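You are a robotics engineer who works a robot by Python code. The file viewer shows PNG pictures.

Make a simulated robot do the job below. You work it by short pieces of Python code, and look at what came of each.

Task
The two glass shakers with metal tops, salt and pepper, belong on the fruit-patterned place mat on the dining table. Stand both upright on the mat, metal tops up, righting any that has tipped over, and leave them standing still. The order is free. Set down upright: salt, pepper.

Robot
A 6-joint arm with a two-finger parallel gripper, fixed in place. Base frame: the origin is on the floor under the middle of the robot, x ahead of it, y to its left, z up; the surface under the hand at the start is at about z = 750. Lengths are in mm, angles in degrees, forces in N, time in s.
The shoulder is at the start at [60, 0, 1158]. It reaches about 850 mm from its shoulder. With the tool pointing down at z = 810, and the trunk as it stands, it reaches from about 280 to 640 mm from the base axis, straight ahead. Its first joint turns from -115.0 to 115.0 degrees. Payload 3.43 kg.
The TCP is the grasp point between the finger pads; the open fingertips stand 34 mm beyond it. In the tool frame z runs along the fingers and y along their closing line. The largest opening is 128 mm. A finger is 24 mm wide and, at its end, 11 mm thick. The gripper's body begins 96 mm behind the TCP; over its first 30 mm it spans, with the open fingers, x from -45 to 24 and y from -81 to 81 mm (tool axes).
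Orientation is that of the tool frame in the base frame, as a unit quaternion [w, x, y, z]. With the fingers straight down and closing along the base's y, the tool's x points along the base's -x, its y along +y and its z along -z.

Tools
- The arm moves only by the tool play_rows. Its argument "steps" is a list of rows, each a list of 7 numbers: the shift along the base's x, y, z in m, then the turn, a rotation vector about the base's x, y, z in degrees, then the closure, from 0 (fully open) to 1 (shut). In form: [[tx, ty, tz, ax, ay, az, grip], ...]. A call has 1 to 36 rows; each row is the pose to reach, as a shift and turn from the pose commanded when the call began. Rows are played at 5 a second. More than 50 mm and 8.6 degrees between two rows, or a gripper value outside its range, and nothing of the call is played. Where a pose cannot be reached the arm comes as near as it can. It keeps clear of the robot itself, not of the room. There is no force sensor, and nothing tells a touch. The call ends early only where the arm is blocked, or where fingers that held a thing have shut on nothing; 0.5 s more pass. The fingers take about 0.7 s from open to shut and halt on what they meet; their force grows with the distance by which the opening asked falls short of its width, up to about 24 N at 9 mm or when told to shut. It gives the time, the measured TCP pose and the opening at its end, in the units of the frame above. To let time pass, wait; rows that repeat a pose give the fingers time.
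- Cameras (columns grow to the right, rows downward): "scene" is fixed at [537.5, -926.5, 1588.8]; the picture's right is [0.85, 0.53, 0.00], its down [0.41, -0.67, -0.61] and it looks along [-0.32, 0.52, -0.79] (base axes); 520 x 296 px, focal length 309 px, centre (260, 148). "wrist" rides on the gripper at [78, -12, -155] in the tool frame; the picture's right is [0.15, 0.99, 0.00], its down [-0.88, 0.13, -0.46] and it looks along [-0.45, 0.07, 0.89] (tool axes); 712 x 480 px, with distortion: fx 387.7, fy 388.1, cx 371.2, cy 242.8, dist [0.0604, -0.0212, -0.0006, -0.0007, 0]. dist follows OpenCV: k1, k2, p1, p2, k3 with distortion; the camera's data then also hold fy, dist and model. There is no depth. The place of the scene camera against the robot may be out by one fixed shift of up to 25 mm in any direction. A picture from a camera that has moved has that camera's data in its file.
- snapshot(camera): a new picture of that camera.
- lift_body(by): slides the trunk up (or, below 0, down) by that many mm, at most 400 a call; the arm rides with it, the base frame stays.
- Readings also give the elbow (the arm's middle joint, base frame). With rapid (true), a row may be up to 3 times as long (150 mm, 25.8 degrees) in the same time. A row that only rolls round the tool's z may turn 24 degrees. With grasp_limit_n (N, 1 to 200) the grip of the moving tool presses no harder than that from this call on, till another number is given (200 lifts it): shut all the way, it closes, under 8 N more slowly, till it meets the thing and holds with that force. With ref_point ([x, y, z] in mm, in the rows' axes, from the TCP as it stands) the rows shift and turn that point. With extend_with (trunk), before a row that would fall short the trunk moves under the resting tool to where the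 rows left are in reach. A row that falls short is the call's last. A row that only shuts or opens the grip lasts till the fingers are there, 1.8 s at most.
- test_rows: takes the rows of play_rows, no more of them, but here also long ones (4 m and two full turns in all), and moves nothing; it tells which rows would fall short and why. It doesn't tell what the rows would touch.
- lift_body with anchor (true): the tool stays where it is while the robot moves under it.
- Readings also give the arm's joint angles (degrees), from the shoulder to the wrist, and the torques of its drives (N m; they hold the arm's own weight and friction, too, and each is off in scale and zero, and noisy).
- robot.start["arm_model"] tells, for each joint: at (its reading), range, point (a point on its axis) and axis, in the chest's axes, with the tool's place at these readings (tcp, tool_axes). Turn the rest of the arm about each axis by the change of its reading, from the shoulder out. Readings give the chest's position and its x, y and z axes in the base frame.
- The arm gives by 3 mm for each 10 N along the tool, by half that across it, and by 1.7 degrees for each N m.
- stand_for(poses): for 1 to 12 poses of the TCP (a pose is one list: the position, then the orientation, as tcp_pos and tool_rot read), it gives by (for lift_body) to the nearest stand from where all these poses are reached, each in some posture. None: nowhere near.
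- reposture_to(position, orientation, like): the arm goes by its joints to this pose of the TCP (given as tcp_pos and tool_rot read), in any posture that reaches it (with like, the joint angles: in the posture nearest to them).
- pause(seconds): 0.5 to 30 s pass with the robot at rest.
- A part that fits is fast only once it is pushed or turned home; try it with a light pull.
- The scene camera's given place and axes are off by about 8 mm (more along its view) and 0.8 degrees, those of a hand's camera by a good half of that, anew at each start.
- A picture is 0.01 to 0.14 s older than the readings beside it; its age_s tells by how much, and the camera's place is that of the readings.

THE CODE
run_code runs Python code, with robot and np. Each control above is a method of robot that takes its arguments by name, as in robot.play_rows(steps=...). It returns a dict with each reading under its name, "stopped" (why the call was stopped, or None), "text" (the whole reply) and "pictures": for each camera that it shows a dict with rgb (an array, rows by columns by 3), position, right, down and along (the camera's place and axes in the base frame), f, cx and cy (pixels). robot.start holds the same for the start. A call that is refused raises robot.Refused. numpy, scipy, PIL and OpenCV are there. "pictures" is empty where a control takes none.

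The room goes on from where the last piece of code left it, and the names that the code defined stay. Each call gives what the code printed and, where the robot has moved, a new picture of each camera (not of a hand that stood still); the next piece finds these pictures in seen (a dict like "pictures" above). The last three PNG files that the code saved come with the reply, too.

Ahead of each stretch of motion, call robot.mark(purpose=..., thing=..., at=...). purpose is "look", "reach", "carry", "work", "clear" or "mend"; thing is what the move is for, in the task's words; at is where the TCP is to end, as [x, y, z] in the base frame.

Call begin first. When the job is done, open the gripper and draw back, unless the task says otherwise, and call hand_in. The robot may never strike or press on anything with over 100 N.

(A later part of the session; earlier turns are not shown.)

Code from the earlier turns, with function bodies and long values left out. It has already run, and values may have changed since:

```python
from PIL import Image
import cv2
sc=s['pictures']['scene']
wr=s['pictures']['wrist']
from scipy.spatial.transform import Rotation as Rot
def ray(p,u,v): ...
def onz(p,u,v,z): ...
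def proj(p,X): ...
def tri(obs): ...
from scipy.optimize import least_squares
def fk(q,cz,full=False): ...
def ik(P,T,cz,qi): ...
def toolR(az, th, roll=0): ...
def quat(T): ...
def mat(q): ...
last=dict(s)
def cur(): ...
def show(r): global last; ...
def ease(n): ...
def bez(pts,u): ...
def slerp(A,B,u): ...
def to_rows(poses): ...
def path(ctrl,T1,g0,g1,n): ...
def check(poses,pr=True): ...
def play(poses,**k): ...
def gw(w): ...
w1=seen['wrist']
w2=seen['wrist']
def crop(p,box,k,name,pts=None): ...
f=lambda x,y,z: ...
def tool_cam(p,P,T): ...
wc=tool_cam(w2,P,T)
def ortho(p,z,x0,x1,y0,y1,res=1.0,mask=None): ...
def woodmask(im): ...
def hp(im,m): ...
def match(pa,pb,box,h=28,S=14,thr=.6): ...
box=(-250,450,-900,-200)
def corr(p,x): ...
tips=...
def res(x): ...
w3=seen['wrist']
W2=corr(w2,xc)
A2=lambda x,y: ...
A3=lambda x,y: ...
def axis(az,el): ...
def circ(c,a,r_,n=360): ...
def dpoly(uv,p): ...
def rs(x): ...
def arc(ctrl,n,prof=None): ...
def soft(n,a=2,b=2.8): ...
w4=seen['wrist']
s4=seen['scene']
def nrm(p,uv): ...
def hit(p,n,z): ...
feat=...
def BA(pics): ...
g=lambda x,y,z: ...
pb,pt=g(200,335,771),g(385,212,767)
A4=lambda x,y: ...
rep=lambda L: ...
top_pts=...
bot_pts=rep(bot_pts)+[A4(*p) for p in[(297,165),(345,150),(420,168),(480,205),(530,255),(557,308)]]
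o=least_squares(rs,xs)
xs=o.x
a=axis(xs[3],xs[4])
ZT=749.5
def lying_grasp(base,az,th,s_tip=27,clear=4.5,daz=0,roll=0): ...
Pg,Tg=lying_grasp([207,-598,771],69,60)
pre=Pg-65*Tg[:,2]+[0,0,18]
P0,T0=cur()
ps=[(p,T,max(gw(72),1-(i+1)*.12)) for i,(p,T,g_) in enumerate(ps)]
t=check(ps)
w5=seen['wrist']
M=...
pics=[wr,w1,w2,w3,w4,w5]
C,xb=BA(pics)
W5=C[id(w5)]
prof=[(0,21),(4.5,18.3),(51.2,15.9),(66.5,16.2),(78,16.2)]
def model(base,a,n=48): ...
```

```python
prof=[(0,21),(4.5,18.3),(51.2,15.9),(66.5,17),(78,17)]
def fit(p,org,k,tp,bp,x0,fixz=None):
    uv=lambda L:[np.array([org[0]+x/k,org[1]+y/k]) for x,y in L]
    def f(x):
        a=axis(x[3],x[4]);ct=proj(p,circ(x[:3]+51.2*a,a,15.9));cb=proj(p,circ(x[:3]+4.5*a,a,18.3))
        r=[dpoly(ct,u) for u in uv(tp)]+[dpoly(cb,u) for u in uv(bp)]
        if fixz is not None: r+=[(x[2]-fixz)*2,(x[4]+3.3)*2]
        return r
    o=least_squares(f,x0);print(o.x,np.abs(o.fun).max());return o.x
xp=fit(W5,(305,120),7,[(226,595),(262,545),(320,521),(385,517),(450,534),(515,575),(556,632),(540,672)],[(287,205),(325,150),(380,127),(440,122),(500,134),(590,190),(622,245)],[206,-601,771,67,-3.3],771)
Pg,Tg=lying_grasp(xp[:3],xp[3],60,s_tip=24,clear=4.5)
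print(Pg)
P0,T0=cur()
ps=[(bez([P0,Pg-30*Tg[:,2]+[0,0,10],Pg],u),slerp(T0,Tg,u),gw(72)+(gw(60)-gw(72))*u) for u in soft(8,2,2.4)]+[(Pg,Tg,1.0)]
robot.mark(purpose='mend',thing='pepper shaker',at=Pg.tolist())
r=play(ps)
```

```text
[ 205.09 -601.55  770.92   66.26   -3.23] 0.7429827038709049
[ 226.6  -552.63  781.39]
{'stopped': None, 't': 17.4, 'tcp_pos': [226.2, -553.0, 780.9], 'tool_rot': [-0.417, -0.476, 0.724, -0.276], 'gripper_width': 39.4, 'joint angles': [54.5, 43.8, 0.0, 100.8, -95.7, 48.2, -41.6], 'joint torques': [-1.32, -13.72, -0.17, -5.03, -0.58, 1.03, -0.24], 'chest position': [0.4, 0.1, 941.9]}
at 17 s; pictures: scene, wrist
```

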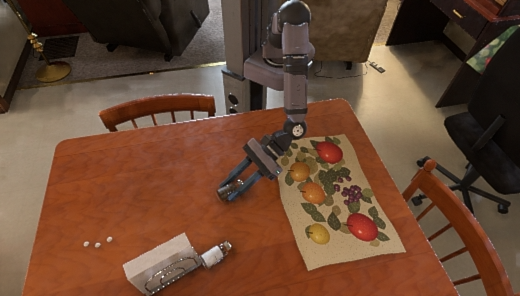

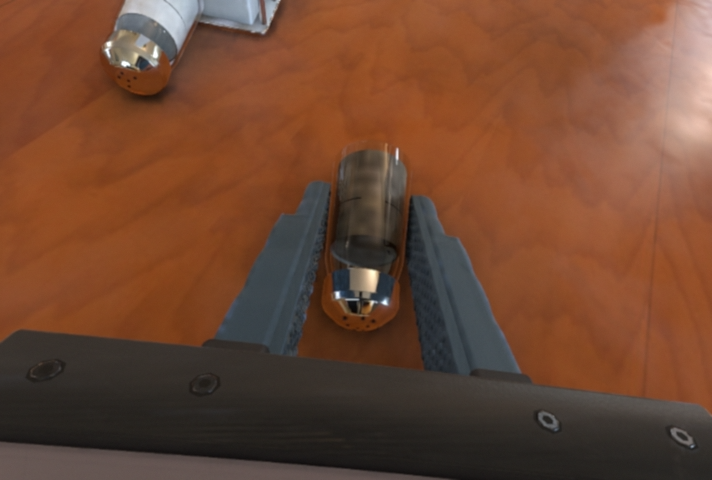

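```python
w6=seen['wrist'];P6,T6=cur();W6=corr(w6,xb)
P1=P6+[4,4,32];T1=toolR(xp[3]-180,54)
ps=[(bez([P6,P6+[0,0,18],P1],u),slerp(T6,T1,u*u),1.0) for u in ease(5)]
robot.mark(purpose='carry',thing='pepper shaker',at=P1.tolist())
r=play(ps)
w7=robot.snapshot(camera='wrist')['pictures']['wrist']
crop(W6,(305,130,435,345),5,'a.png',model(xp[:3],axis(xp[3],xp[4])))
crop(w7,(305,130,435,345),5,'b.png')
```

```text
{'stopped': None, 't': 18.8, 'tcp_pos': [229.4, -547.6, 813.1], 'tool_rot': [-0.378, -0.487, 0.747, -0.247], 'gripper_width': 39.4, 'joint angles': [55.2, 37.6, 0.0, 99.1, -81.8, 44.1, -57.3], 'joint torques': [-0.85, -14.4, 0.19, -5.62, -0.71, 0.84, -0.18], 'chest position': [0.3, 0.1, 941.9]}
at 19 s; pictures: scene, wrist, a.png, b.png
```

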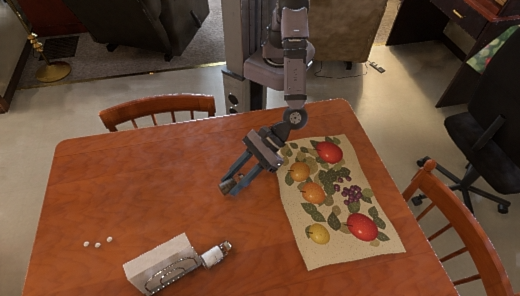

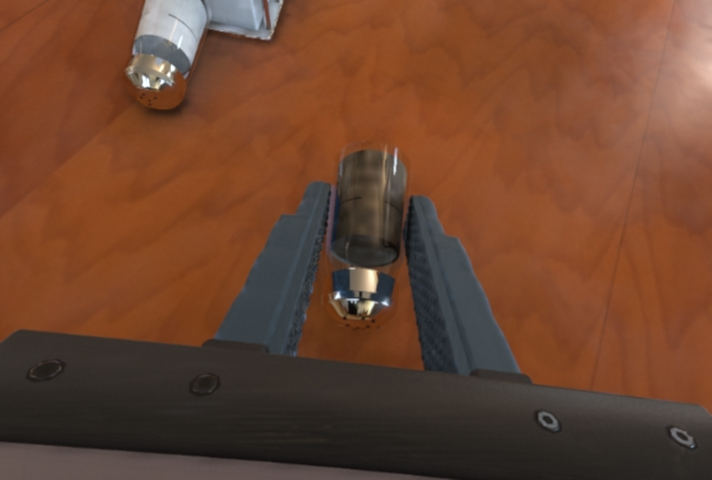

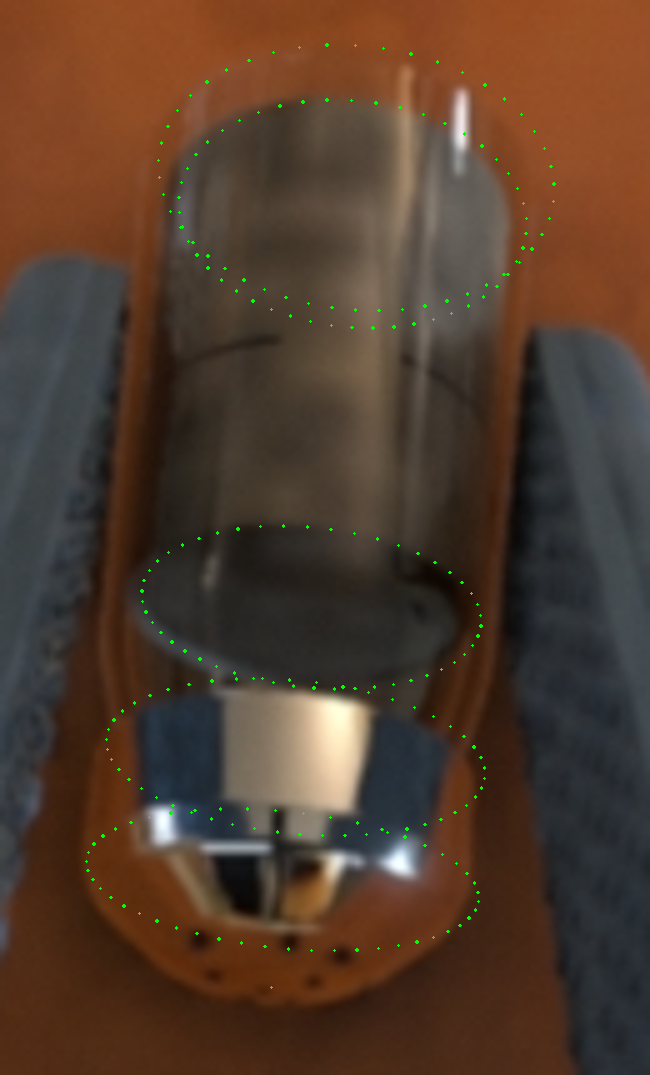

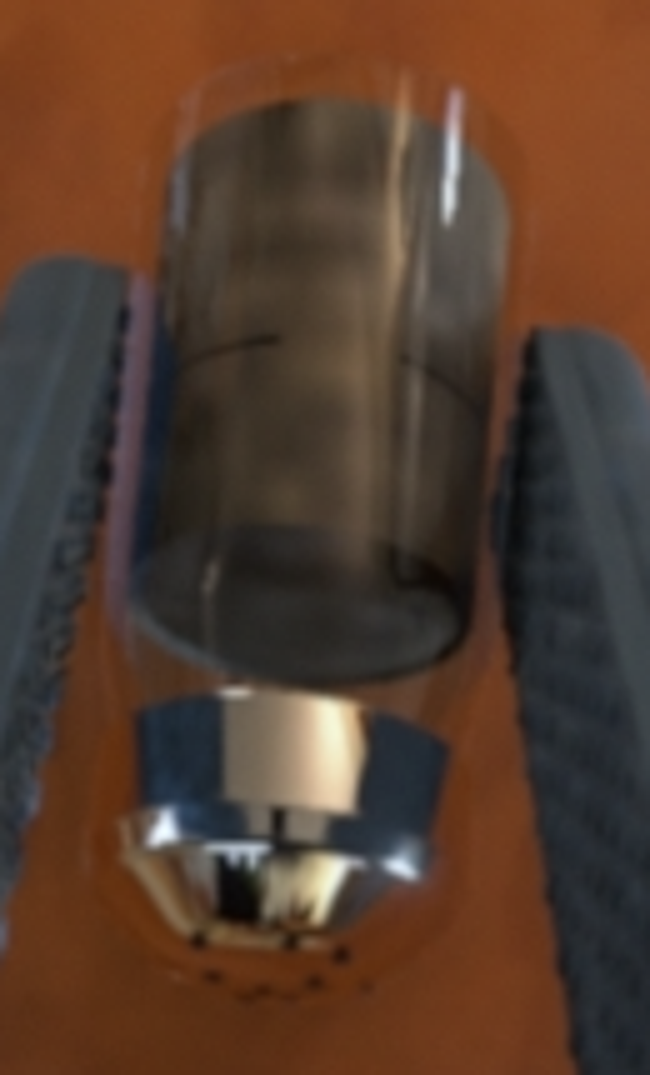

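```python
b_t=T6.T@(xp[:3]-P6);a_t=T6.T@axis(xp[3],xp[4]);print(b_t,a_t)
b_t[1]=0;a_t[1]=0;a_t/=np.linalg.norm(a_t)
def upright(az,a_t):
    T=toolR(az,-30);v=T@a_t;ax=np.cross(v,[0,0,1.])
    return Rot.from_rotvec(ax/np.linalg.norm(ax)*np.arcsin(np.linalg.norm(ax))).as_matrix()@T
def carry(b_t,a_t,xy,az,zb,n,h=32):
    P0,T0=cur();T1=upright(az,a_t)
    low=lambda T:21*np.sqrt(max(0,1-(T@a_t)[2]**2))
    B0=P0+T0@b_t;B0[2]-=low(T0);B1=np.array([*xy,zb]);H=ZT+h
    c=[B0,np.r_[B0[:2]+.05*(B1-B0)[:2],H+4],np.r_[B1[:2],H+4],np.r_[B1[:2],H+8],B1]
    pp,e=arc(c,n,soft(n,2,3.0));m=n-5;er=np.r_[ease(m),np.ones(n-m)];out=[]
    for p,u in zip(pp,er):
        T=slerp(T0,T1,u);out.append((p+[0,0,low(T)]-T@b_t,T,1.0))
    print('lowest point',np.round([p[2]-ZT for p in pp],0))
    return out
ps=carry(b_t,a_t,(455,-325),-120,751.0,26)
t=check(ps)
if 'every row is in reach' in t:
    robot.mark(purpose='carry',thing='pepper shaker',at=ps[-1][0].tolist())
    r=play(ps)
    w8=robot.snapshot(camera='wrist')['pictures']['wrist']
    crop(corr(w8,xb),(305,130,435,345),5,'a.png',model([455,-325,751],np.array([0,0,1.])))
```

```text
[17.85  0.24 50.83] [-0.55 -0.01 -0.84]
lowest point [28. 29. 30. 31. 32. 33. 33. 34. 34. 35. 35. 34. 34. 34. 33. 31. 29. 27.
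 23. 17. 11.  6.  4.  2.  2.  2.]
[ 231. -545.  814.] [ 55.  37.   0.  99. -80.  44. -59.] 0.0
[ 237. -539.  817.] [ 55.  36.   0.  99. -77.  44. -62.] 0.0
[ 246. -530.  820.] [ 54.  35.   0.  98. -71.  44. -66.] 0.0
[ 258. -518.  824.] [ 53.  33.   0.  97. -64.  44. -72.] 0.0
[ 271. -504.  828.] [ 52.  32.   0.  95. -55.  45. -79.] 0.0
[ 286. -489.  832.] [ 51.  32.   0.  93. -46.  47. -86.] 0.0
[ 302. -474.  836.] [ 50.  31.   0.  90. -37.  50. -93.] 0.0
[ 318. -458.  840.] [ 50.  31.   0.  87. -29.  53. -99.] 0.0
[ 334. -443.  842.] [  50.   32.    0.   83.  -21.   58. -104.] 0.0
[ 349. -428.  845.] [  50.   33.    0.   79.  -13.   62. -108.] 0.0
[ 364. -414.  846.] [  51.   35.    0.   75.   -7.   66. -111.] 0.0
[ 378. -400.  846.] [  51.   37.    0.   71.   -0.   70. -114.] 0.0
[ 391. -388.  846.] [  52.   39.    0.   68.    5.   74. -116.] 0.0
[ 403. -377.  844.] [  53.   41.    0.   65.   10.   78. -117.] 0.0
[ 414. -368.  842.] [  53.   44.    0.   62.   15.   81. -118.] 0.0
[ 424. -359.  839.] [  54.   46.    0.   60.   19.   83. -119.] 0.0
[ 432. -352.  836.] [  54.   48.    0.   58.   23.   85. -119.] 0.0
[ 439. -345.  831.] [  55.   50.    0.   57.   26.   86. -120.] 0.0
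[ 444. -340.  826.] [  55.   52.    0.   56.   28.   87. -120.] 0.0
[ 447. -337.  819.] [  55.   53.    0.   56.   29.   87. -121.] 0.0
[ 448. -337.  813.] [  55.   53.    0.   56.   30.   87. -121.] 0.0
[ 448. -336.  808.] [  55.   54.    0.   56.   30.   86. -121.] 0.0
[ 449. -336.  805.] [  55.   54.    0.   57.   30.   86. -122.] 0.0
[ 449. -336.  804.] [  55.   54.    0.   57.   30.   85. -122.] 0.0
[ 449. -336.  803.] [  55.   54.    0.   57.   30.   85. -122.] 0.0
[ 449. -336.  803.] [  55.   54.    0.   57.   30.   85. -122.] 0.0
max step 22.674214618235524 6.219809805718569
every row is in reach
{'stopped': None, 't': 24.0, 'tcp_pos': [448.6, -339.1, 803.6], 'tool_rot': [0.245, -0.48, 0.83, 0.144], 'gripper_width': 39.4, 'joint angles': [54.9, 54.7, 0.0, 55.5, 29.5, 86.0, -121.3], 'joint torques': [-1.47, -14.17, -0.05, -5.44, 0.22, 0.36, -0.2], 'chest position': [0.1, 0.2, 942.0]}
at 24 s; pictures: scene, wrist, a.png
```

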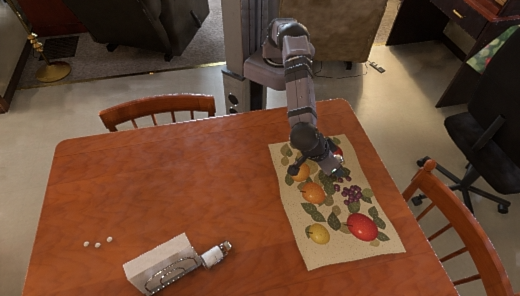

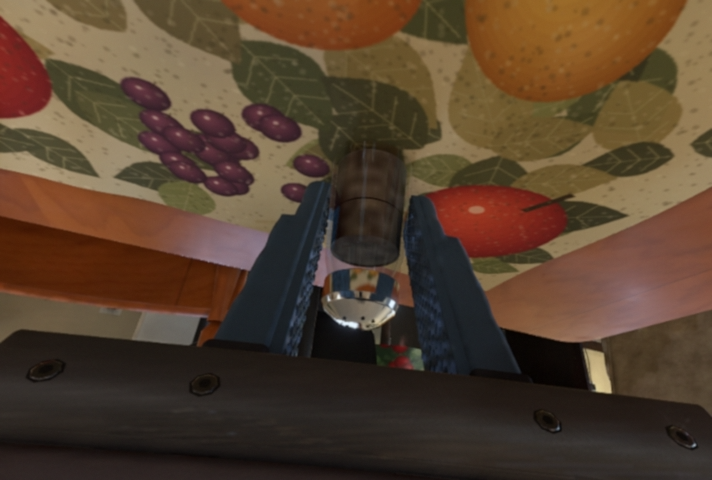

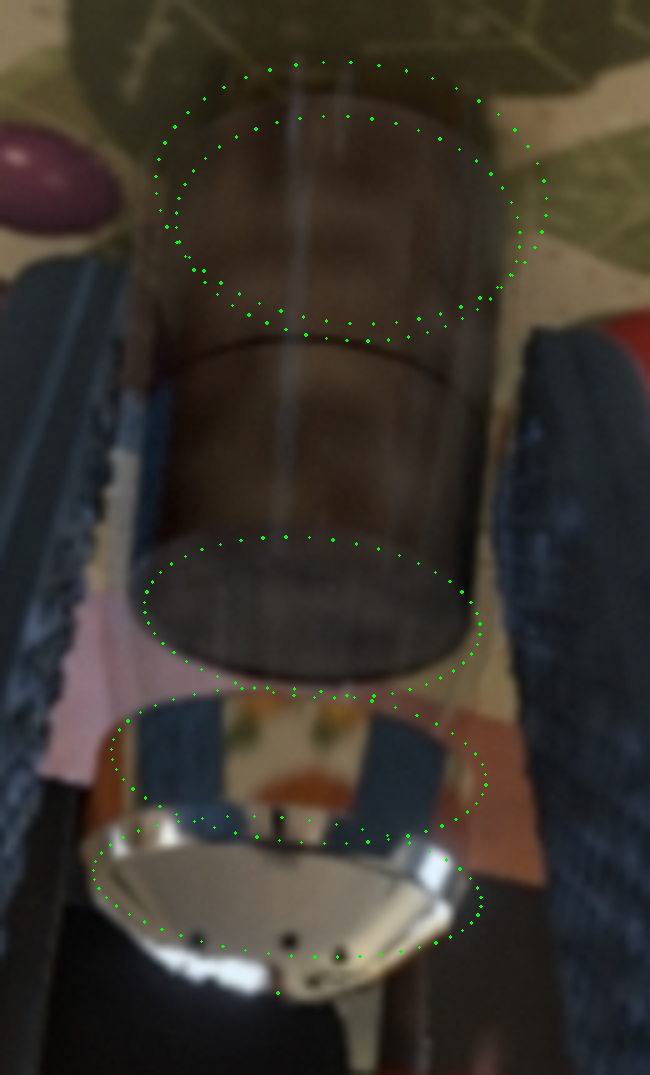

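```python
from scipy.optimize import minimize
W0=C[id(wr)]
def mat_height(w,name=None):
    Wc=corr(w,xb);bx=(280,560,-470,-190)
    m8=np.zeros((480,712,3),'u1');cv2.fillPoly(m8,[np.array([(3,3),(708,3),(708,160),(560,240),(470,235),(440,185),(425,125),(320,125),(295,185),(260,215),(3,160)])],(255,)*3)
    m0=np.zeros((480,712,3),'u1');cv2.fillPoly(m0,[np.array([(386,248),(461,349),(430,367),(232,344)])],(255,)*3)
    A=ortho(W0,751.5,*bx);mA=ortho({**W0,'rgb':m0},751.5,*bx)[...,0]>250
    mB=ortho({**Wc,'rgb':m8},751.5,*bx)[...,0]>250;mm=cv2.erode((mA&mB).astype('u1'),np.ones((11,11),'u1'))>0
    def F(im,s_):
        g=np.log(im.astype('f4')+8);g=cv2.GaussianBlur(g,(0,0),s_)-cv2.GaussianBlur(g,(0,0),5);v=g[mm].ravel();return (v-v.mean())/v.std()
    fa=F(A,1.0)
    def cam(x):
        q=dict(Wc);q['position']=Wc['position']+x[:3];R_=Rot.from_rotvec(np.radians(x[3:]/3)).as_matrix()
        for k in('right','down','along'):q[k]=R_@Wc[k]
        return q,R_
    f=lambda x:-(fa*F(ortho(cam(x)[0],751.5,*bx),1.8)).mean()+.002*(x[3:]**2).sum()
    o=minimize(f,np.zeros(6),method='Powell',options=dict(xtol=.05,ftol=1e-4))
    q,R_=cam(o.x);P,T=cur();B=q['position']+R_@(P+T@b_t-Wc['position'])
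    print(o.x,o.fun,'base',B,'gap over mat',B[2]-751.5,'axis',R_@T@a_t)
    if name: Image.fromarray(np.hstack([A,ortho(q,751.5,*bx)])).resize((1120,560)).save(name)
mat_height(w8,'a.png')
```

```text
[-1.51 -1.31  1.3  -0.02 -0.55 -0.33] -0.9461524733309541 base [ 453.97 -329.42  752.76] gap over mat 1.2568069177814323 axis [0. 0. 1.]
at 24 s; pictures: a.png
```

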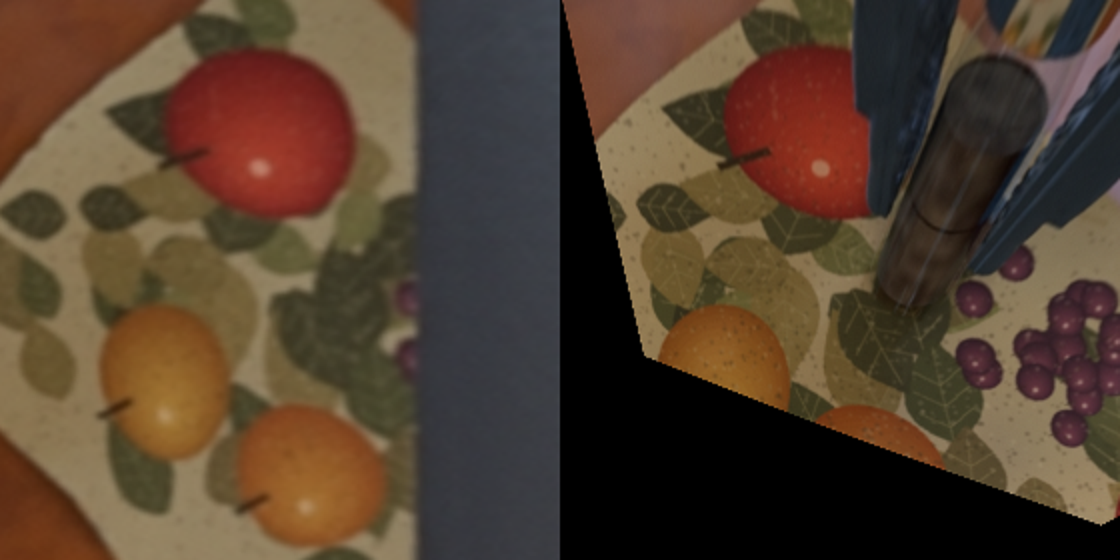

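```python
SH=np.array([60.4,0.1,942])
for th,daz,roll in[(62,5,0),(62,5,3),(65,4,3),(65,5,0),(65,5,3)]:
    Pg,Tg=lying_grasp([288,-778.7,771],69.6,th,26,5,daz,roll);print(th,daz,roll,Pg,round(np.linalg.norm(Pg-251*Tg[:,2]-SH)),ik(Pg,Tg,942,[60,70,0,40,-70,45,-90]))
Pg,Tg=lying_grasp([288,-778.7,771],69.6,64,26,5.5,5,2)
pre=Pg-60*Tg[:,2]+[0,0,20]
P0,T0=cur();Ps=P0-[0,0,1.5];g0=gw(66)
n=22
pp,e=arc([Ps,Ps-110*T0[:,2],pre-170*Tg[:,2],pre],n,soft(n,2.2,2.2))
er=np.r_[np.zeros(2),soft(n-2,2,2.6)]
ps=[(p,slerp(T0,Tg,u),g0) for p,u in zip(pp,er)]
t=check([(Ps,T0,1.0),(Ps,T0,g0)]+ps+[(Pg,Tg,g0)])
print(np.round([p+34*T[:,2] for p,T,_ in ps[:9]]))
```

```text
62 5 0 [ 305.03 -725.39  781.06] 597 (array([ 59.39,  78.53,   0.  ,  30.93, -69.42,  42.73, -91.13]), np.float64(4.2250308349333076e-13))
62 5 3 [ 304.23 -725.17  781.04] 592 (array([ 59.86,  75.87,   0.  ,  36.3 , -72.4 ,  40.02, -84.77]), np.float64(2.786969018809527e-13))
65 4 3 [ 305.04 -724.56  779.73] 592 (array([ 59.04,  77.21,   0.  ,  36.14, -78.06,  41.77, -78.93]), np.float64(2.5848627436718665e-13))
65 5 0 [ 305.25 -724.62  779.74] 593 (array([ 58.92,  77.84,   0.  ,  34.83, -77.19,  42.37, -83.11]), np.float64(6.522031925651916e-13))
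65 5 3 [ 304.52 -724.42  779.73] 589 (array([ 59.35,  75.79,   0.  ,  39.02, -79.97,  40.32, -77.1 ]), np.float64(7.104289848697092e-13))
[ 449. -339.  802.] [  55.   55.    0.   55.   30.   86. -121.] 0.0
[ 449. -339.  802.] [  55.   55.    0.   55.   30.   86. -121.] 0.0
[ 448. -340.  803.] [  55.   55.    0.   55.   29.   86. -121.] 0.0
[ 447. -343.  808.] [  55.   55.    0.   54.   29.   87. -121.] 0.0
[ 444. -348.  815.] [  56.   55.    0.   53.   28.   88. -121.] 0.0
[ 440. -355.  825.] [  55.   53.    0.   52.   26.   88. -120.] 0.0
[ 434. -366.  837.] [  55.   51.    0.   52.   22.   88. -119.] 0.0
[ 427. -381.  848.] [  54.   49.    0.   51.   17.   86. -119.] 0.0
[ 418. -399.  859.] [  54.   47.    0.   52.   12.   84. -118.] 0.0
[ 408. -420.  867.] [  53.   46.    0.   52.    5.   81. -117.] 0.0
[ 398. -443.  874.] [  52.   44.    0.   54.   -1.   77. -117.] 0.0
[ 387. -468.  877.] [  52.   43.    0.   57.   -9.   72. -115.] 0.0
[ 377. -494.  878.] [  51.   42.    0.   60.  -16.   66. -113.] 0.0
[ 367. -520.  876.] [  51.   42.    0.   63.  -25.   60. -109.] 0.0
[ 357. -546.  872.] [  51.   42.    0.   65.  -34.   55. -104.] 0.0
[ 349. -570.  866.] [ 51.  44.   0.  67. -43.  50. -98.] 0.0
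[ 341. -593.  860.] [ 52.  46.   0.  68. -53.  47. -91.] 0.0
[ 335. -614.  853.] [ 53.  49.   0.  68. -62.  45. -85.] 0.0
[ 329. -631.  846.] [ 53.  51.   0.  67. -70.  44. -79.] 0.0
[ 325. -646.  839.] [ 54.  54.   0.  66. -76.  43. -75.] 0.0
[ 322. -658.  834.] [ 55.  57.   0.  64. -80.  43. -72.] 0.0
[ 320. -666.  830.] [ 55.  58.   0.  62. -82.  43. -70.] 0.0
[ 318. -671.  828.] [ 55.  59.   0.  61. -83.  43. -70.] 0.0
[ 318. -672.  827.] [ 55.  60.   0.  61. -84.  43. -70.] 0.0
[ 305. -725.  781.] [ 59.  76.   0.  37. -77.  41. -82.] 0.0
max step 71.07355237381924 8.066857292399193
every row is in reach
[[ 457. -324.  775.]
 [ 456. -326.  779.]
 [ 453. -332.  787.]
 [ 448. -341.  796.]
 [ 441. -354.  806.]
 [ 433. -372.  816.]
 [ 422. -393.  826.]
 [ 411. -418.  834.]
 [ 399. -446.  840.]]
at 24 s; pictures: scene, wrist
```

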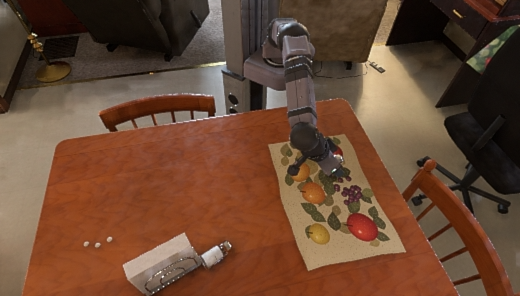

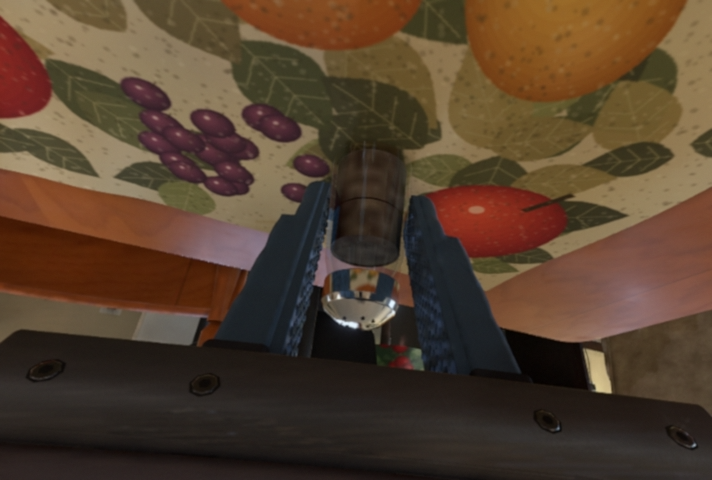

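```python
robot.mark(purpose='clear',thing='pepper shaker',at=Ps.tolist())
r=play([(Ps,T0,1.0),(Ps,T0,g0)])
if r['stopped'] is None and r['gripper_width']>60:
    robot.mark(purpose='reach',thing='salt shaker',at=pre.tolist())
    r=play(ps)
```

```text
{'stopped': None, 't': 24.8, 'tcp_pos': [448.8, -337.1, 799.9], 'tool_rot': [0.246, -0.479, 0.83, 0.145], 'gripper_width': 66.4, 'joint angles': [54.9, 54.9, 0.0, 55.8, 29.6, 85.6, -121.6], 'joint torques': [-1.28, -16.53, -0.06, -5.63, 0.48, 0.42, -0.15], 'chest position': [0.3, 0.2, 941.9]}
{'stopped': None, 't': 29.4, 'tcp_pos': [319.3, -673.5, 828.1], 'tool_rot': [-0.414, -0.504, 0.682, -0.332], 'gripper_width': 66.4, 'joint angles': [55.3, 60.0, 0.0, 60.5, -83.3, 43.5, -69.8], 'joint torques': [-0.8, -17.31, -0.16, -6.19, -0.88, 0.48, -0.17], 'chest position': [0.4, 0.1, 941.9]}
at 29 s; pictures: scene, wrist
```

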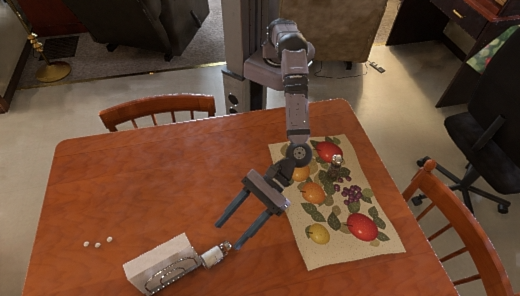

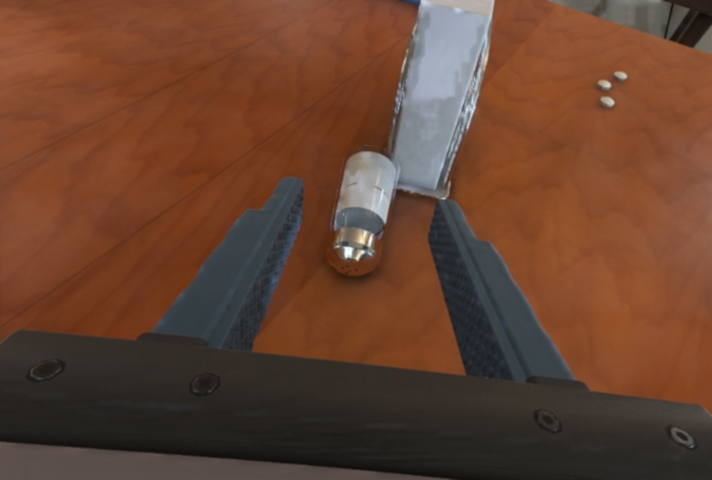

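```python
w9=seen['wrist'];s9=seen['scene'];W9=corr(w9,xb)
fing=np.array([Pg+Tg@[x,y,z] for x in(-12,12) for y in(-41,-30,30,41) for z in(34,24,14)])
crop(W9,(300,135,460,290),6,'a.png',np.vstack([model([288,-778.7,771.3],axis(69.6,-3.4)),fing,[[232.5,-758,751.8]]]))
crop(s9,(300,135,370,195),12,'b.png')
```

```text
at 29 s; pictures: a.png, b.png
```

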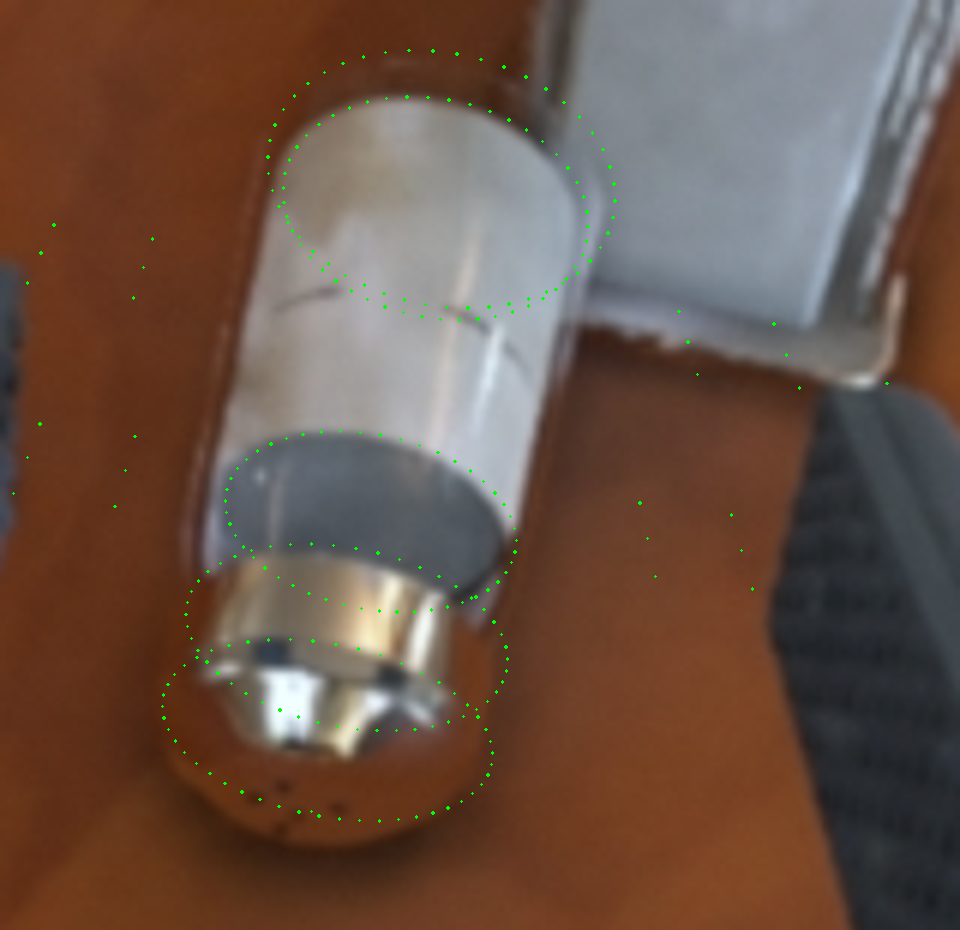

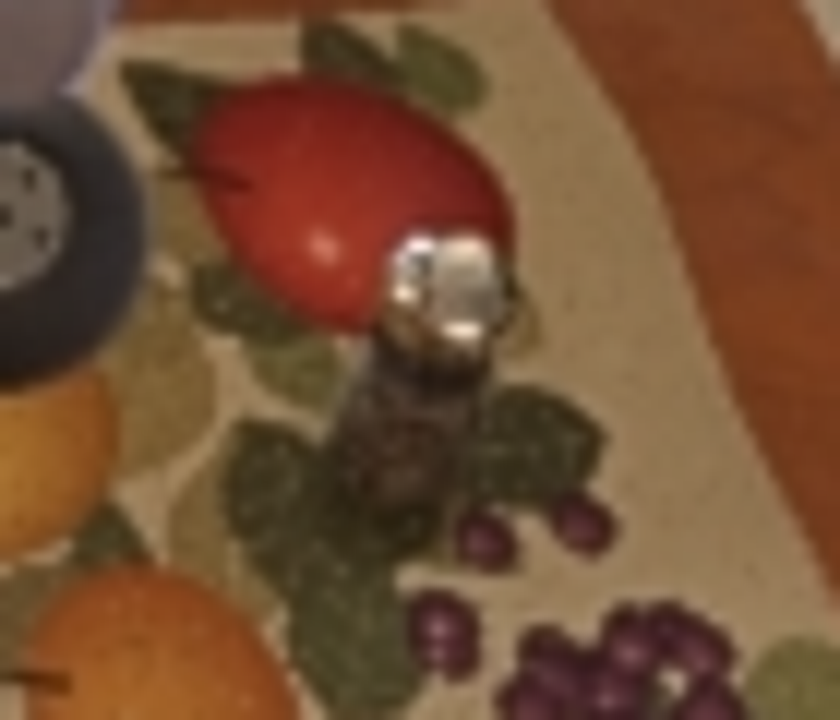

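```python
Pg,Tg=lying_grasp([289.2,-779.1,771],69.6,64,25,5.2,5,2)
P0,T0=cur()
ps=[(bez([P0,Pg-30*Tg[:,2]+[0,0,10],Pg],u),slerp(T0,Tg,u),gw(66)+(gw(60)-gw(66))*u) for u in soft(8,2,2.4)]+[(Pg,Tg,1.0)]
t=check(ps,False)
if 'every row is in reach' in t:
    robot.mark(purpose='reach',thing='salt shaker',at=Pg.tolist())
    r=play(ps)
    w10=robot.snapshot(camera='wrist')['pictures']['wrist'];P10,T10=cur();W10=corr(w10,xb)
    crop(W10,(305,130,435,345),5,'a.png')
```

```text
max step 14.339121556030538 0.080374709917313
every row is in reach
{'stopped': None, 't': 32.2, 'tcp_pos': [303.3, -726.9, 780.5], 'tool_rot': [-0.411, -0.509, 0.679, -0.333], 'gripper_width': 39.2, 'joint angles': [59.5, 76.1, 0.0, 37.5, -76.9, 40.2, -81.4], 'joint torques': [-1.18, -18.19, -0.27, -7.05, -0.63, 0.26, -0.24], 'chest position': [0.4, 0.1, 941.9]}
at 32 s; pictures: scene, wrist, a.png
```

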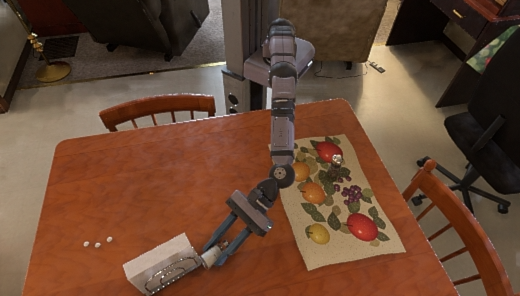

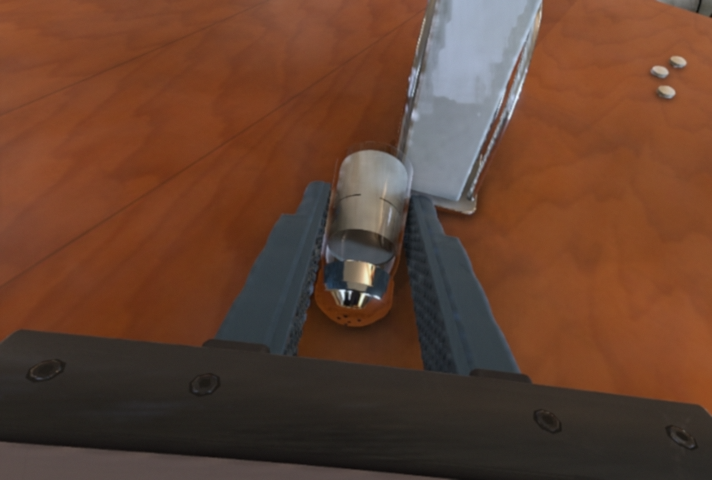

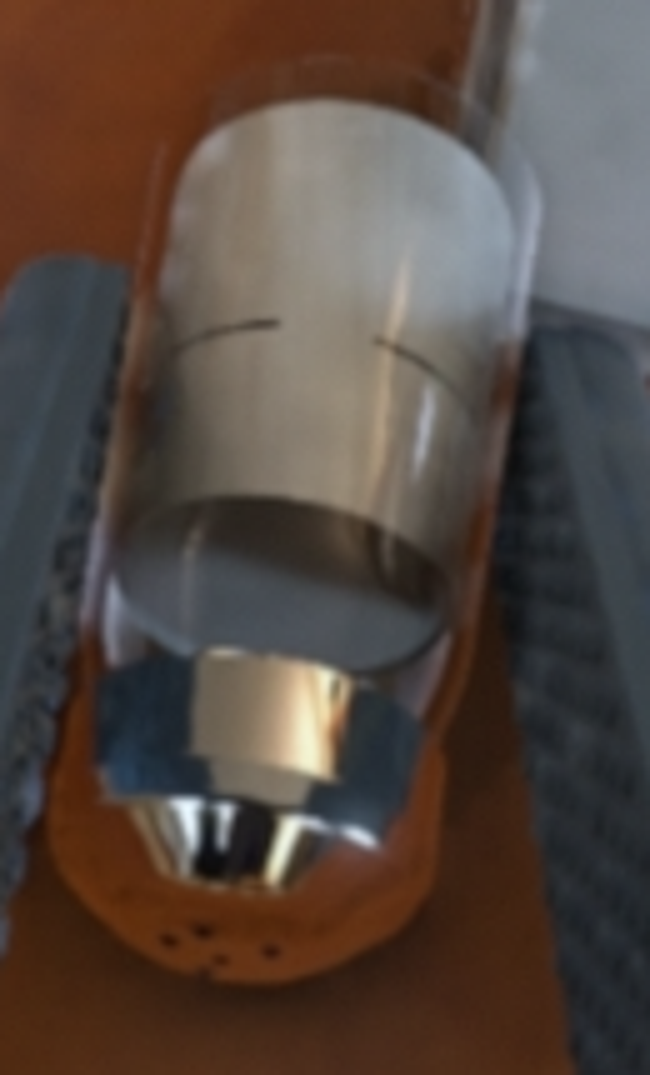

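```python
xq=fit(W10,(305,130),5,[(112,572),(150,522),(200,499),(260,494),(330,507),(390,537),(440,580),(452,612),(425,652),(160,634),(125,603)],[(178,185),(215,130),(270,104),(330,97),(400,112),(460,145),(500,190)],[290,-779,771,72,-3.3],771)
b_t=T10.T@(xq[:3]-P10);a_t=T10.T@axis(xq[3],xq[4]);print(b_t,a_t)
P0,T0=cur();T1=upright(-122,a_t);n=28
low=lambda T:21*np.sqrt(max(0,1-(T@a_t)[2]**2))
B0=P0+T0@b_t;B0[2]-=low(T0);B1=np.array([402,-388,751.8]);H=ZT+42
pp,e=arc([B0,np.r_[B0[:2]+[5,14],H],np.r_[B0[:2]+[14,40],H],np.r_[B1[:2],H-4],np.r_[B1[:2],H-4],B1],n,soft(n,2.2,3.0))
er=np.r_[np.zeros(2),ease(n-7),np.ones(5)];ps=[]
for p,u in zip(pp,er):
    T=slerp(T0,T1,u);ps.append((p+[0,0,low(T)]-T@b_t,T,1.0))
print(np.round([p[2]-ZT for p in pp]))
t=check(ps)
hand=np.array([[x,y,z] for x in np.linspace(-45,24,4) for y in np.linspace(-81,81,9) for z in(-96,-126)]+[[55*np.cos(k),55*np.sin(k),z] for k in np.linspace(0,6.28,12) for z in range(-300,-125,25)]+[[x,y,z] for x in(-12,12) for y in(-40,-20,20,40) for z in range(-96,35,10)])
pep=np.array([[454,-328,z] for z in range(752,830,10)])
print('gap to pepper',np.round([np.linalg.norm((P+hand@T.T)[:,None]-pep,axis=2).min()-21 for P,T,_ in ps]))
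print('salt beyond its start toward holder',np.round([((model(P+T@b_t,T@a_t)-xq[:3])@axis(69.6,0)).min() for P,T,_ in ps[:8]]))
```

```text
[ 289.21 -779.46  771.25   71.83   -3.58] 0.9813804713965032
[15.68  0.24 52.92] [-0.5  -0.05 -0.87]
[ 2.  8. 16. 23. 28. 32. 34. 36. 37. 37. 38. 38. 37. 37. 36. 35. 33. 32.
 30. 27. 23. 18. 12.  8.  5.  3.  2.  2.]
[ 304. -726.  782.] [ 60.  76.   0.  37. -76.  40. -82.] 0.0
[ 304. -724.  788.] [ 59.  75.   0.  39. -77.  40. -82.] 0.0
[ 306. -718.  797.] [ 59.  72.   0.  42. -76.  41. -81.] 0.0
[ 310. -706.  805.] [ 58.  68.   0.  46. -74.  41. -82.] 0.0
[ 315. -690.  813.] [ 58.  64.   0.  51. -70.  41. -84.] 0.0
[ 321. -672.  820.] [ 57.  60.   0.  54. -65.  42. -87.] 0.0
[ 327. -651.  826.] [ 56.  57.   0.  57. -57.  43. -91.] 0.0
[ 334. -628.  832.] [ 55.  54.   0.  59. -49.  45. -97.] 0.0
[ 340. -606.  837.] [  55.   51.    0.   59.  -40.   48. -102.] 0.0
[ 347. -583.  841.] [  55.   49.    0.   59.  -31.   52. -108.] 0.0
[ 353. -560.  845.] [  55.   48.    0.   58.  -23.   56. -112.] 0.0
[ 359. -538.  847.] [  55.   47.    0.   56.  -16.   61. -116.] 0.0
[ 365. -517.  849.] [  56.   47.    0.   54.   -9.   66. -119.] 0.0
[ 369. -498.  849.] [  57.   48.    0.   52.   -3.   71. -121.] 0.0
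[ 374. -480.  849.] [  58.   49.    0.   51.    3.   76. -122.] 0.0
[ 378. -464.  847.] [  59.   50.    0.   49.    8.   79. -123.] 0.0
[ 381. -449.  844.] [  60.   51.    0.   48.   12.   83. -123.] 0.0
[ 384. -436.  841.] [  61.   52.    0.   48.   16.   85. -124.] 0.0
[ 387. -424.  837.] [  62.   53.    0.   49.   20.   87. -124.] 0.0
[ 389. -415.  833.] [  62.   53.    0.   49.   23.   88. -125.] 0.0
[ 391. -407.  828.] [  63.   54.    0.   50.   25.   88. -125.] 0.0
[ 392. -401.  822.] [  63.   54.    0.   52.   26.   88. -126.] 0.0
[ 393. -398.  816.] [  63.   54.    0.   53.   27.   87. -126.] 0.0
[ 393. -398.  811.] [  63.   54.    0.   54.   27.   87. -127.] 0.0
[ 393. -397.  808.] [  63.   54.    0.   54.   27.   86. -127.] 0.0
[ 393. -397.  806.] [  63.   54.    0.   54.   27.   86. -127.] 0.0
[ 393. -397.  806.] [  63.   54.    0.   54.   27.   86. -127.] 0.0
[ 393. -397.  805.] [  63.   54.    0.   54.   27.   86. -127.] 0.0
max step 24.33221865638057 6.7194136971610705
every row is in reach
gap to pepper [121. 120. 120. 121. 126. 137. 151. 161. 167. 168. 170. 163. 159. 157.
 140. 121. 103.  87.  74.  63.  53.  47.  44.  43.  43.  43.  43.  43.]
salt beyond its start toward holder [ -1.   2.   8.  21.  39.  58.  80. 103.]
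at 32 s; pictures: scene, wrist
```

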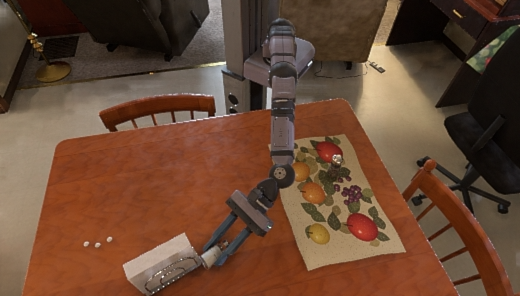

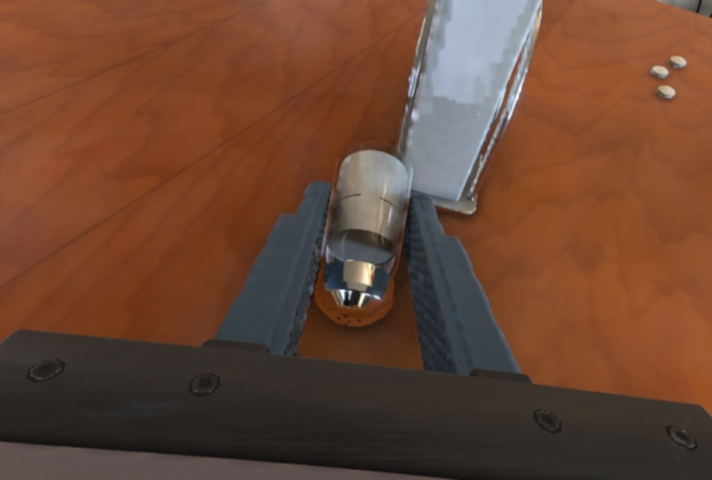

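```python
robot.mark(purpose='carry',thing='salt shaker',at=ps[-1][0].tolist())
r=play(ps)
w11=robot.snapshot(camera='wrist')['pictures']['wrist'];W11=corr(w11,xb);P,T=cur()
print('base',P+T@b_t,'axis',T@a_t)
crop(W11,(305,130,435,345),5,'a.png',model(P+T@b_t,T@a_t))
```

```text
{'stopped': None, 't': 37.9, 'tcp_pos': [393.9, -395.9, 805.3], 'tool_rot': [0.234, -0.475, 0.842, 0.102], 'gripper_width': 38.9, 'joint angles': [62.4, 54.1, 0.0, 54.6, 26.6, 85.5, -126.6], 'joint torques': [-1.37, -16.51, -0.25, -5.89, 0.62, 0.44, -0.13], 'chest position': [0.4, 0.1, 941.9]}
base [ 402.54 -386.7   751.56] axis [0.   0.01 1.  ]
at 38 s; pictures: scene, wrist, a.png
```

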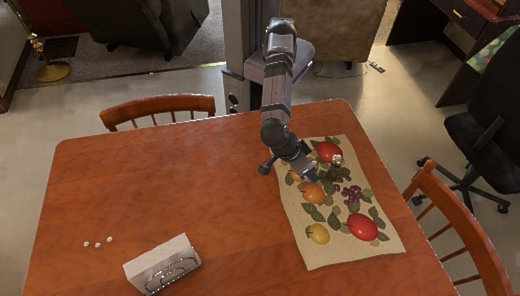

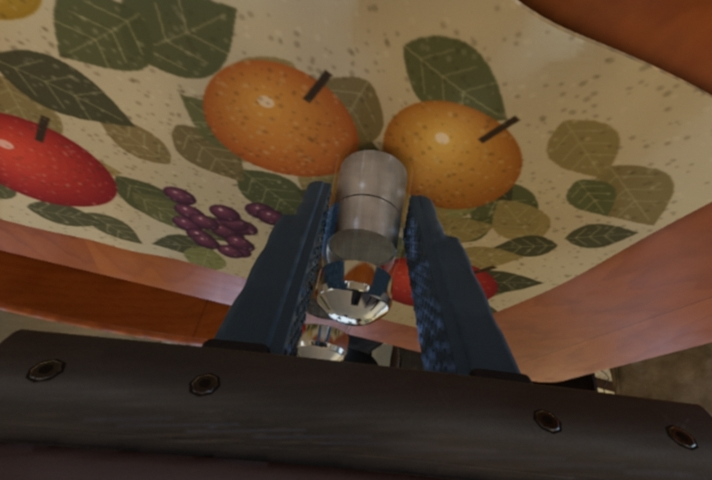

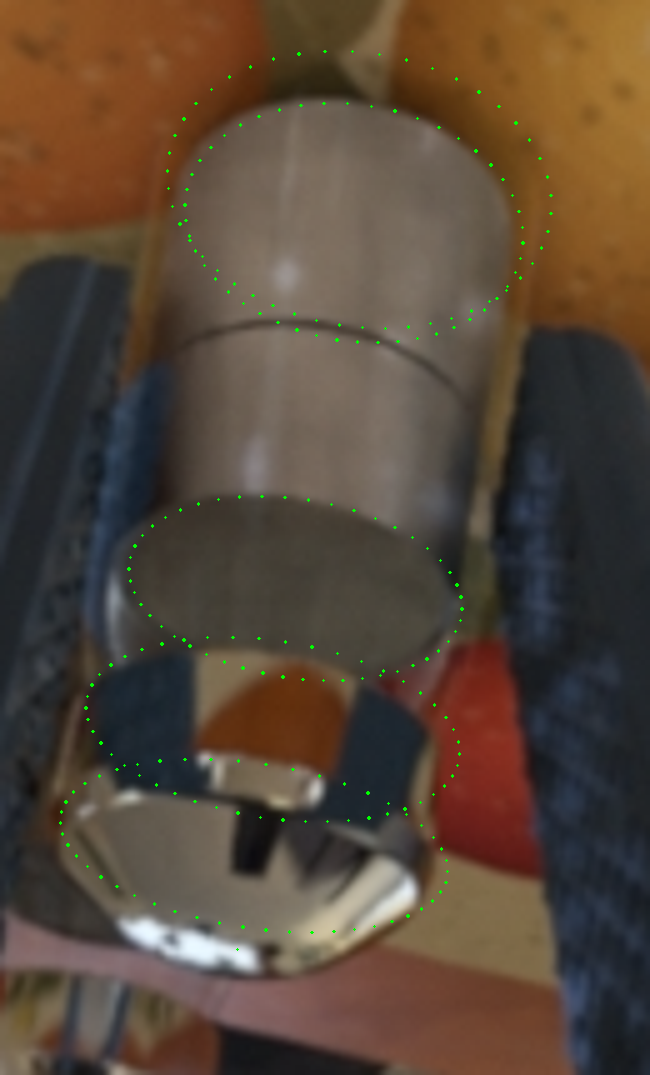

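```python
P0,T0=cur();Ps=P0-[0,0,0.7];Pe=np.array([350,-445,925.]);Te=toolR(-122,-8);n=11
pp,e=arc([Ps,Ps-90*T0[:,2],Pe],n)
er=np.r_[np.zeros(3),ease(n-3)]
ps=[(Ps,T0,gw(68)),(Ps,T0,gw(70))]+[(p,slerp(T0,Te,u),gw(70+25*v)) for p,u,v in zip(pp,er,e)]
ps[0]=(Ps,T0,1.0)
t=check(ps)
if 'every row is in reach' in t:
    robot.mark(purpose='clear',thing='salt shaker',at=Pe.tolist())
    r=play(ps)
```

```text
[ 394. -396.  805.] [  62.   54.    0.   55.   27.   85. -127.] 0.0
[ 394. -396.  805.] [  62.   54.    0.   55.   27.   85. -127.] 0.0
[ 393. -397.  807.] [  63.   54.    0.   54.   27.   86. -127.] 0.0
[ 390. -401.  815.] [  63.   54.    0.   53.   26.   87. -126.] 0.0
[ 386. -406.  826.] [  64.   54.    0.   50.   26.   90. -126.] 0.0
[ 381. -412.  841.] [  64.   55.    0.   47.   25.   92. -125.] 0.0
[ 376. -419.  856.] [  64.   54.    0.   44.   23.   94. -123.] 0.0
[ 370. -425.  873.] [  63.   53.    0.   41.   20.   96. -122.] 0.0
[ 364. -432.  889.] [  63.   52.    0.   39.   17.   97. -120.] 0.0
[ 359. -437.  903.] [  62.   51.    0.   37.   13.   99. -119.] 0.0
[ 354. -441.  914.] [  61.   51.    0.   35.   10.   99. -118.] 0.0
[ 351. -444.  922.] [  61.   50.    0.   34.    8.  100. -118.] 0.0
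[ 350. -445.  925.] [  60.   50.    0.   34.    7.  100. -117.] 0.0
max step 18.67331194776168 3.9744347499253934
every row is in reach
{'stopped': None, 't': 41.2, 'tcp_pos': [350.4, -443.3, 927.3], 'tool_rot': [0.062, -0.485, 0.872, 0.034], 'gripper_width': 92.9, 'joint angles': [60.2, 49.7, 0.0, 34.4, 7.3, 99.7, -117.4], 'joint torques': [-1.52, -15.9, 0.07, -5.68, 0.1, 0.07, -0.23], 'chest position': [0.2, 0.4, 941.9]}
at 41 s; pictures: scene, wrist
```

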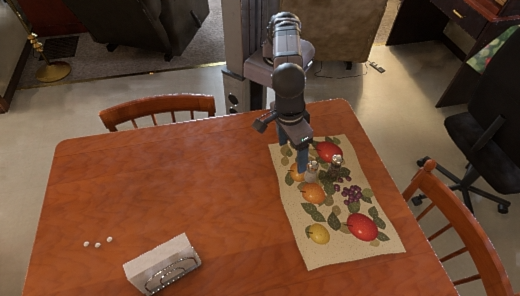

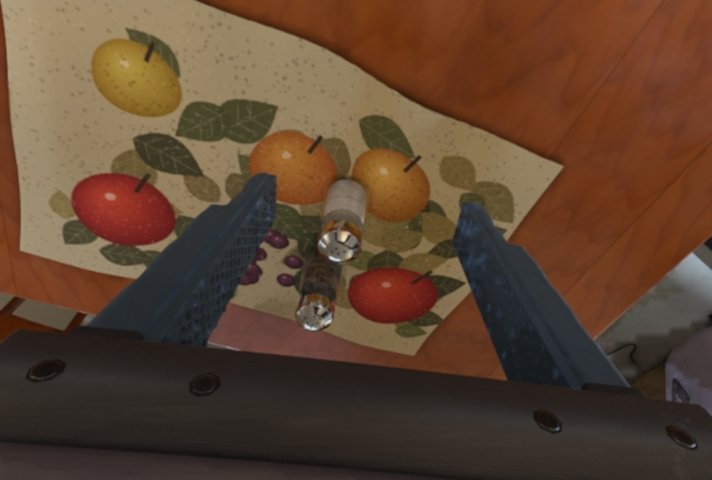

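```python
wf=robot.snapshot(camera='wrist')['pictures']['wrist'];sf=robot.snapshot(camera='scene')['pictures']['scene']
Z=np.array([0,0,1.])
crop(corr(wf,xb),(270,160,400,345),5,'a.png',np.vstack([model([402.5,-387.5,751.5],Z,24),model([455,-327.5,751.5],Z,24)]))
Image.fromarray(np.vstack([sc['rgb'],sf['rgb']])).resize((1040,1184),Image.LANCZOS).save('b.png')
```

```text
at 41 s; pictures: a.png, b.png
```

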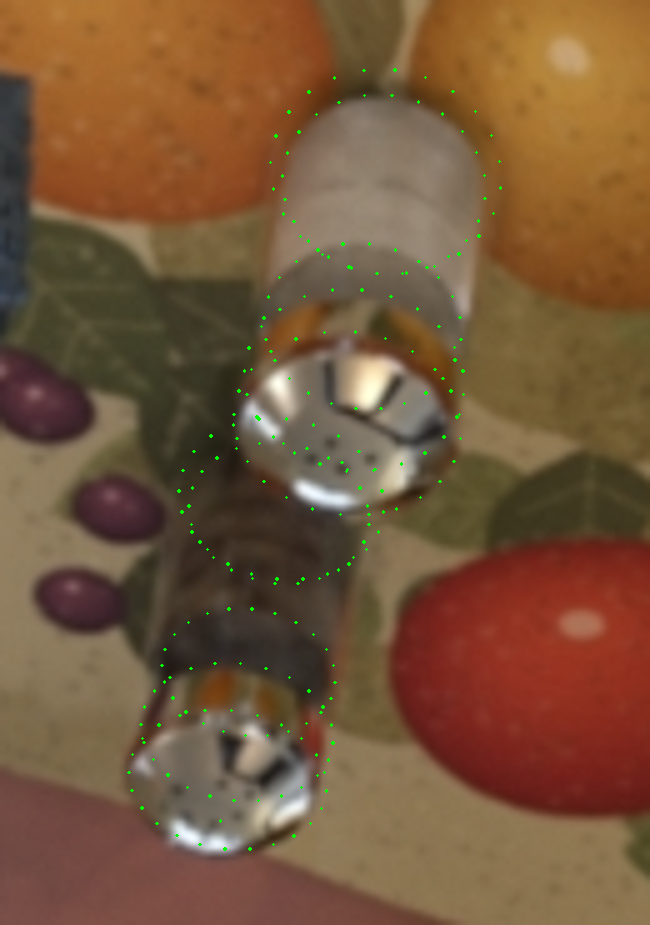

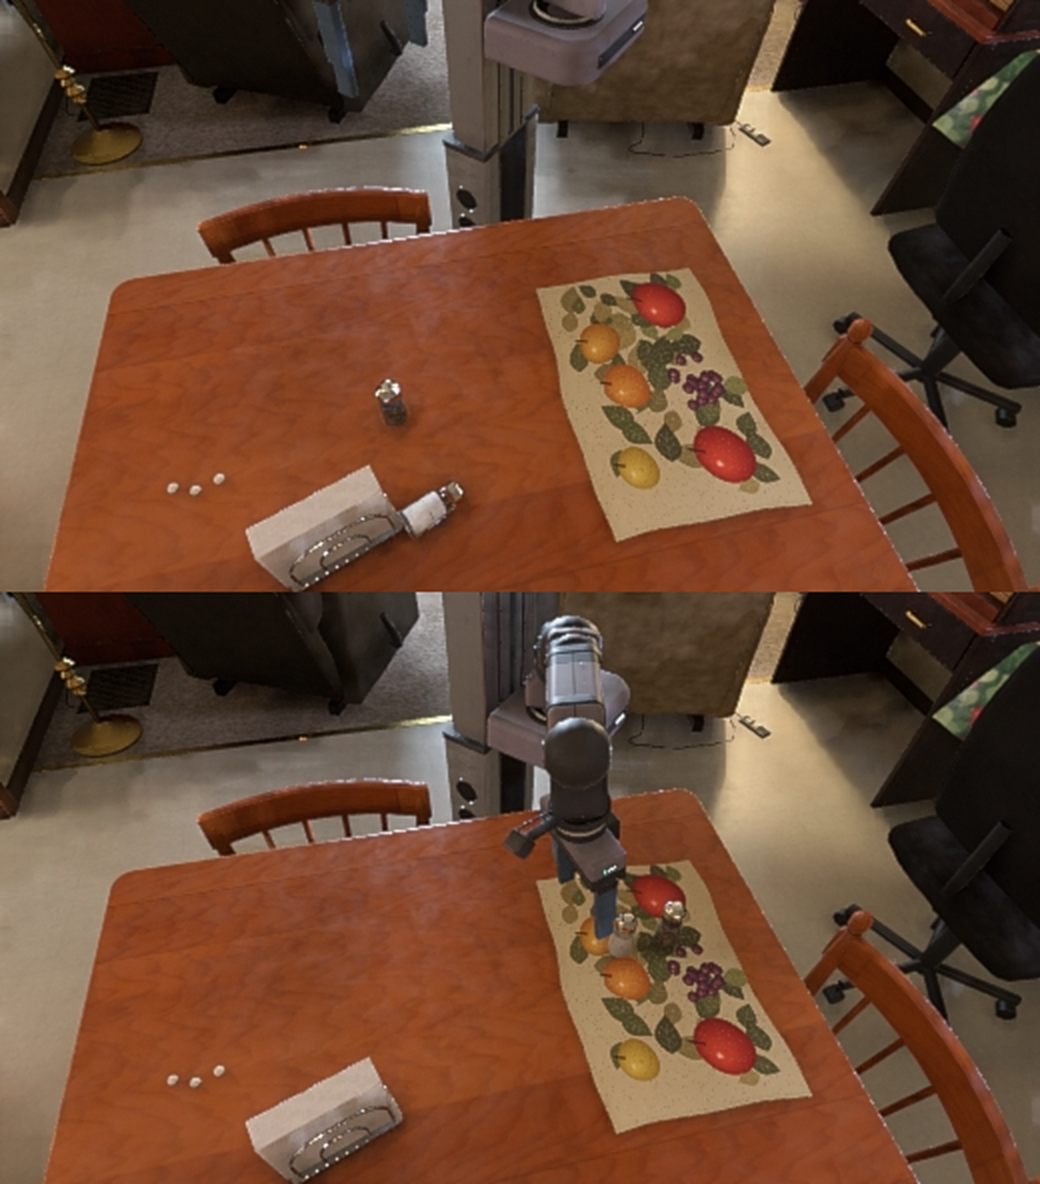

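Request:
hand_in()

```text
Handed in.
```

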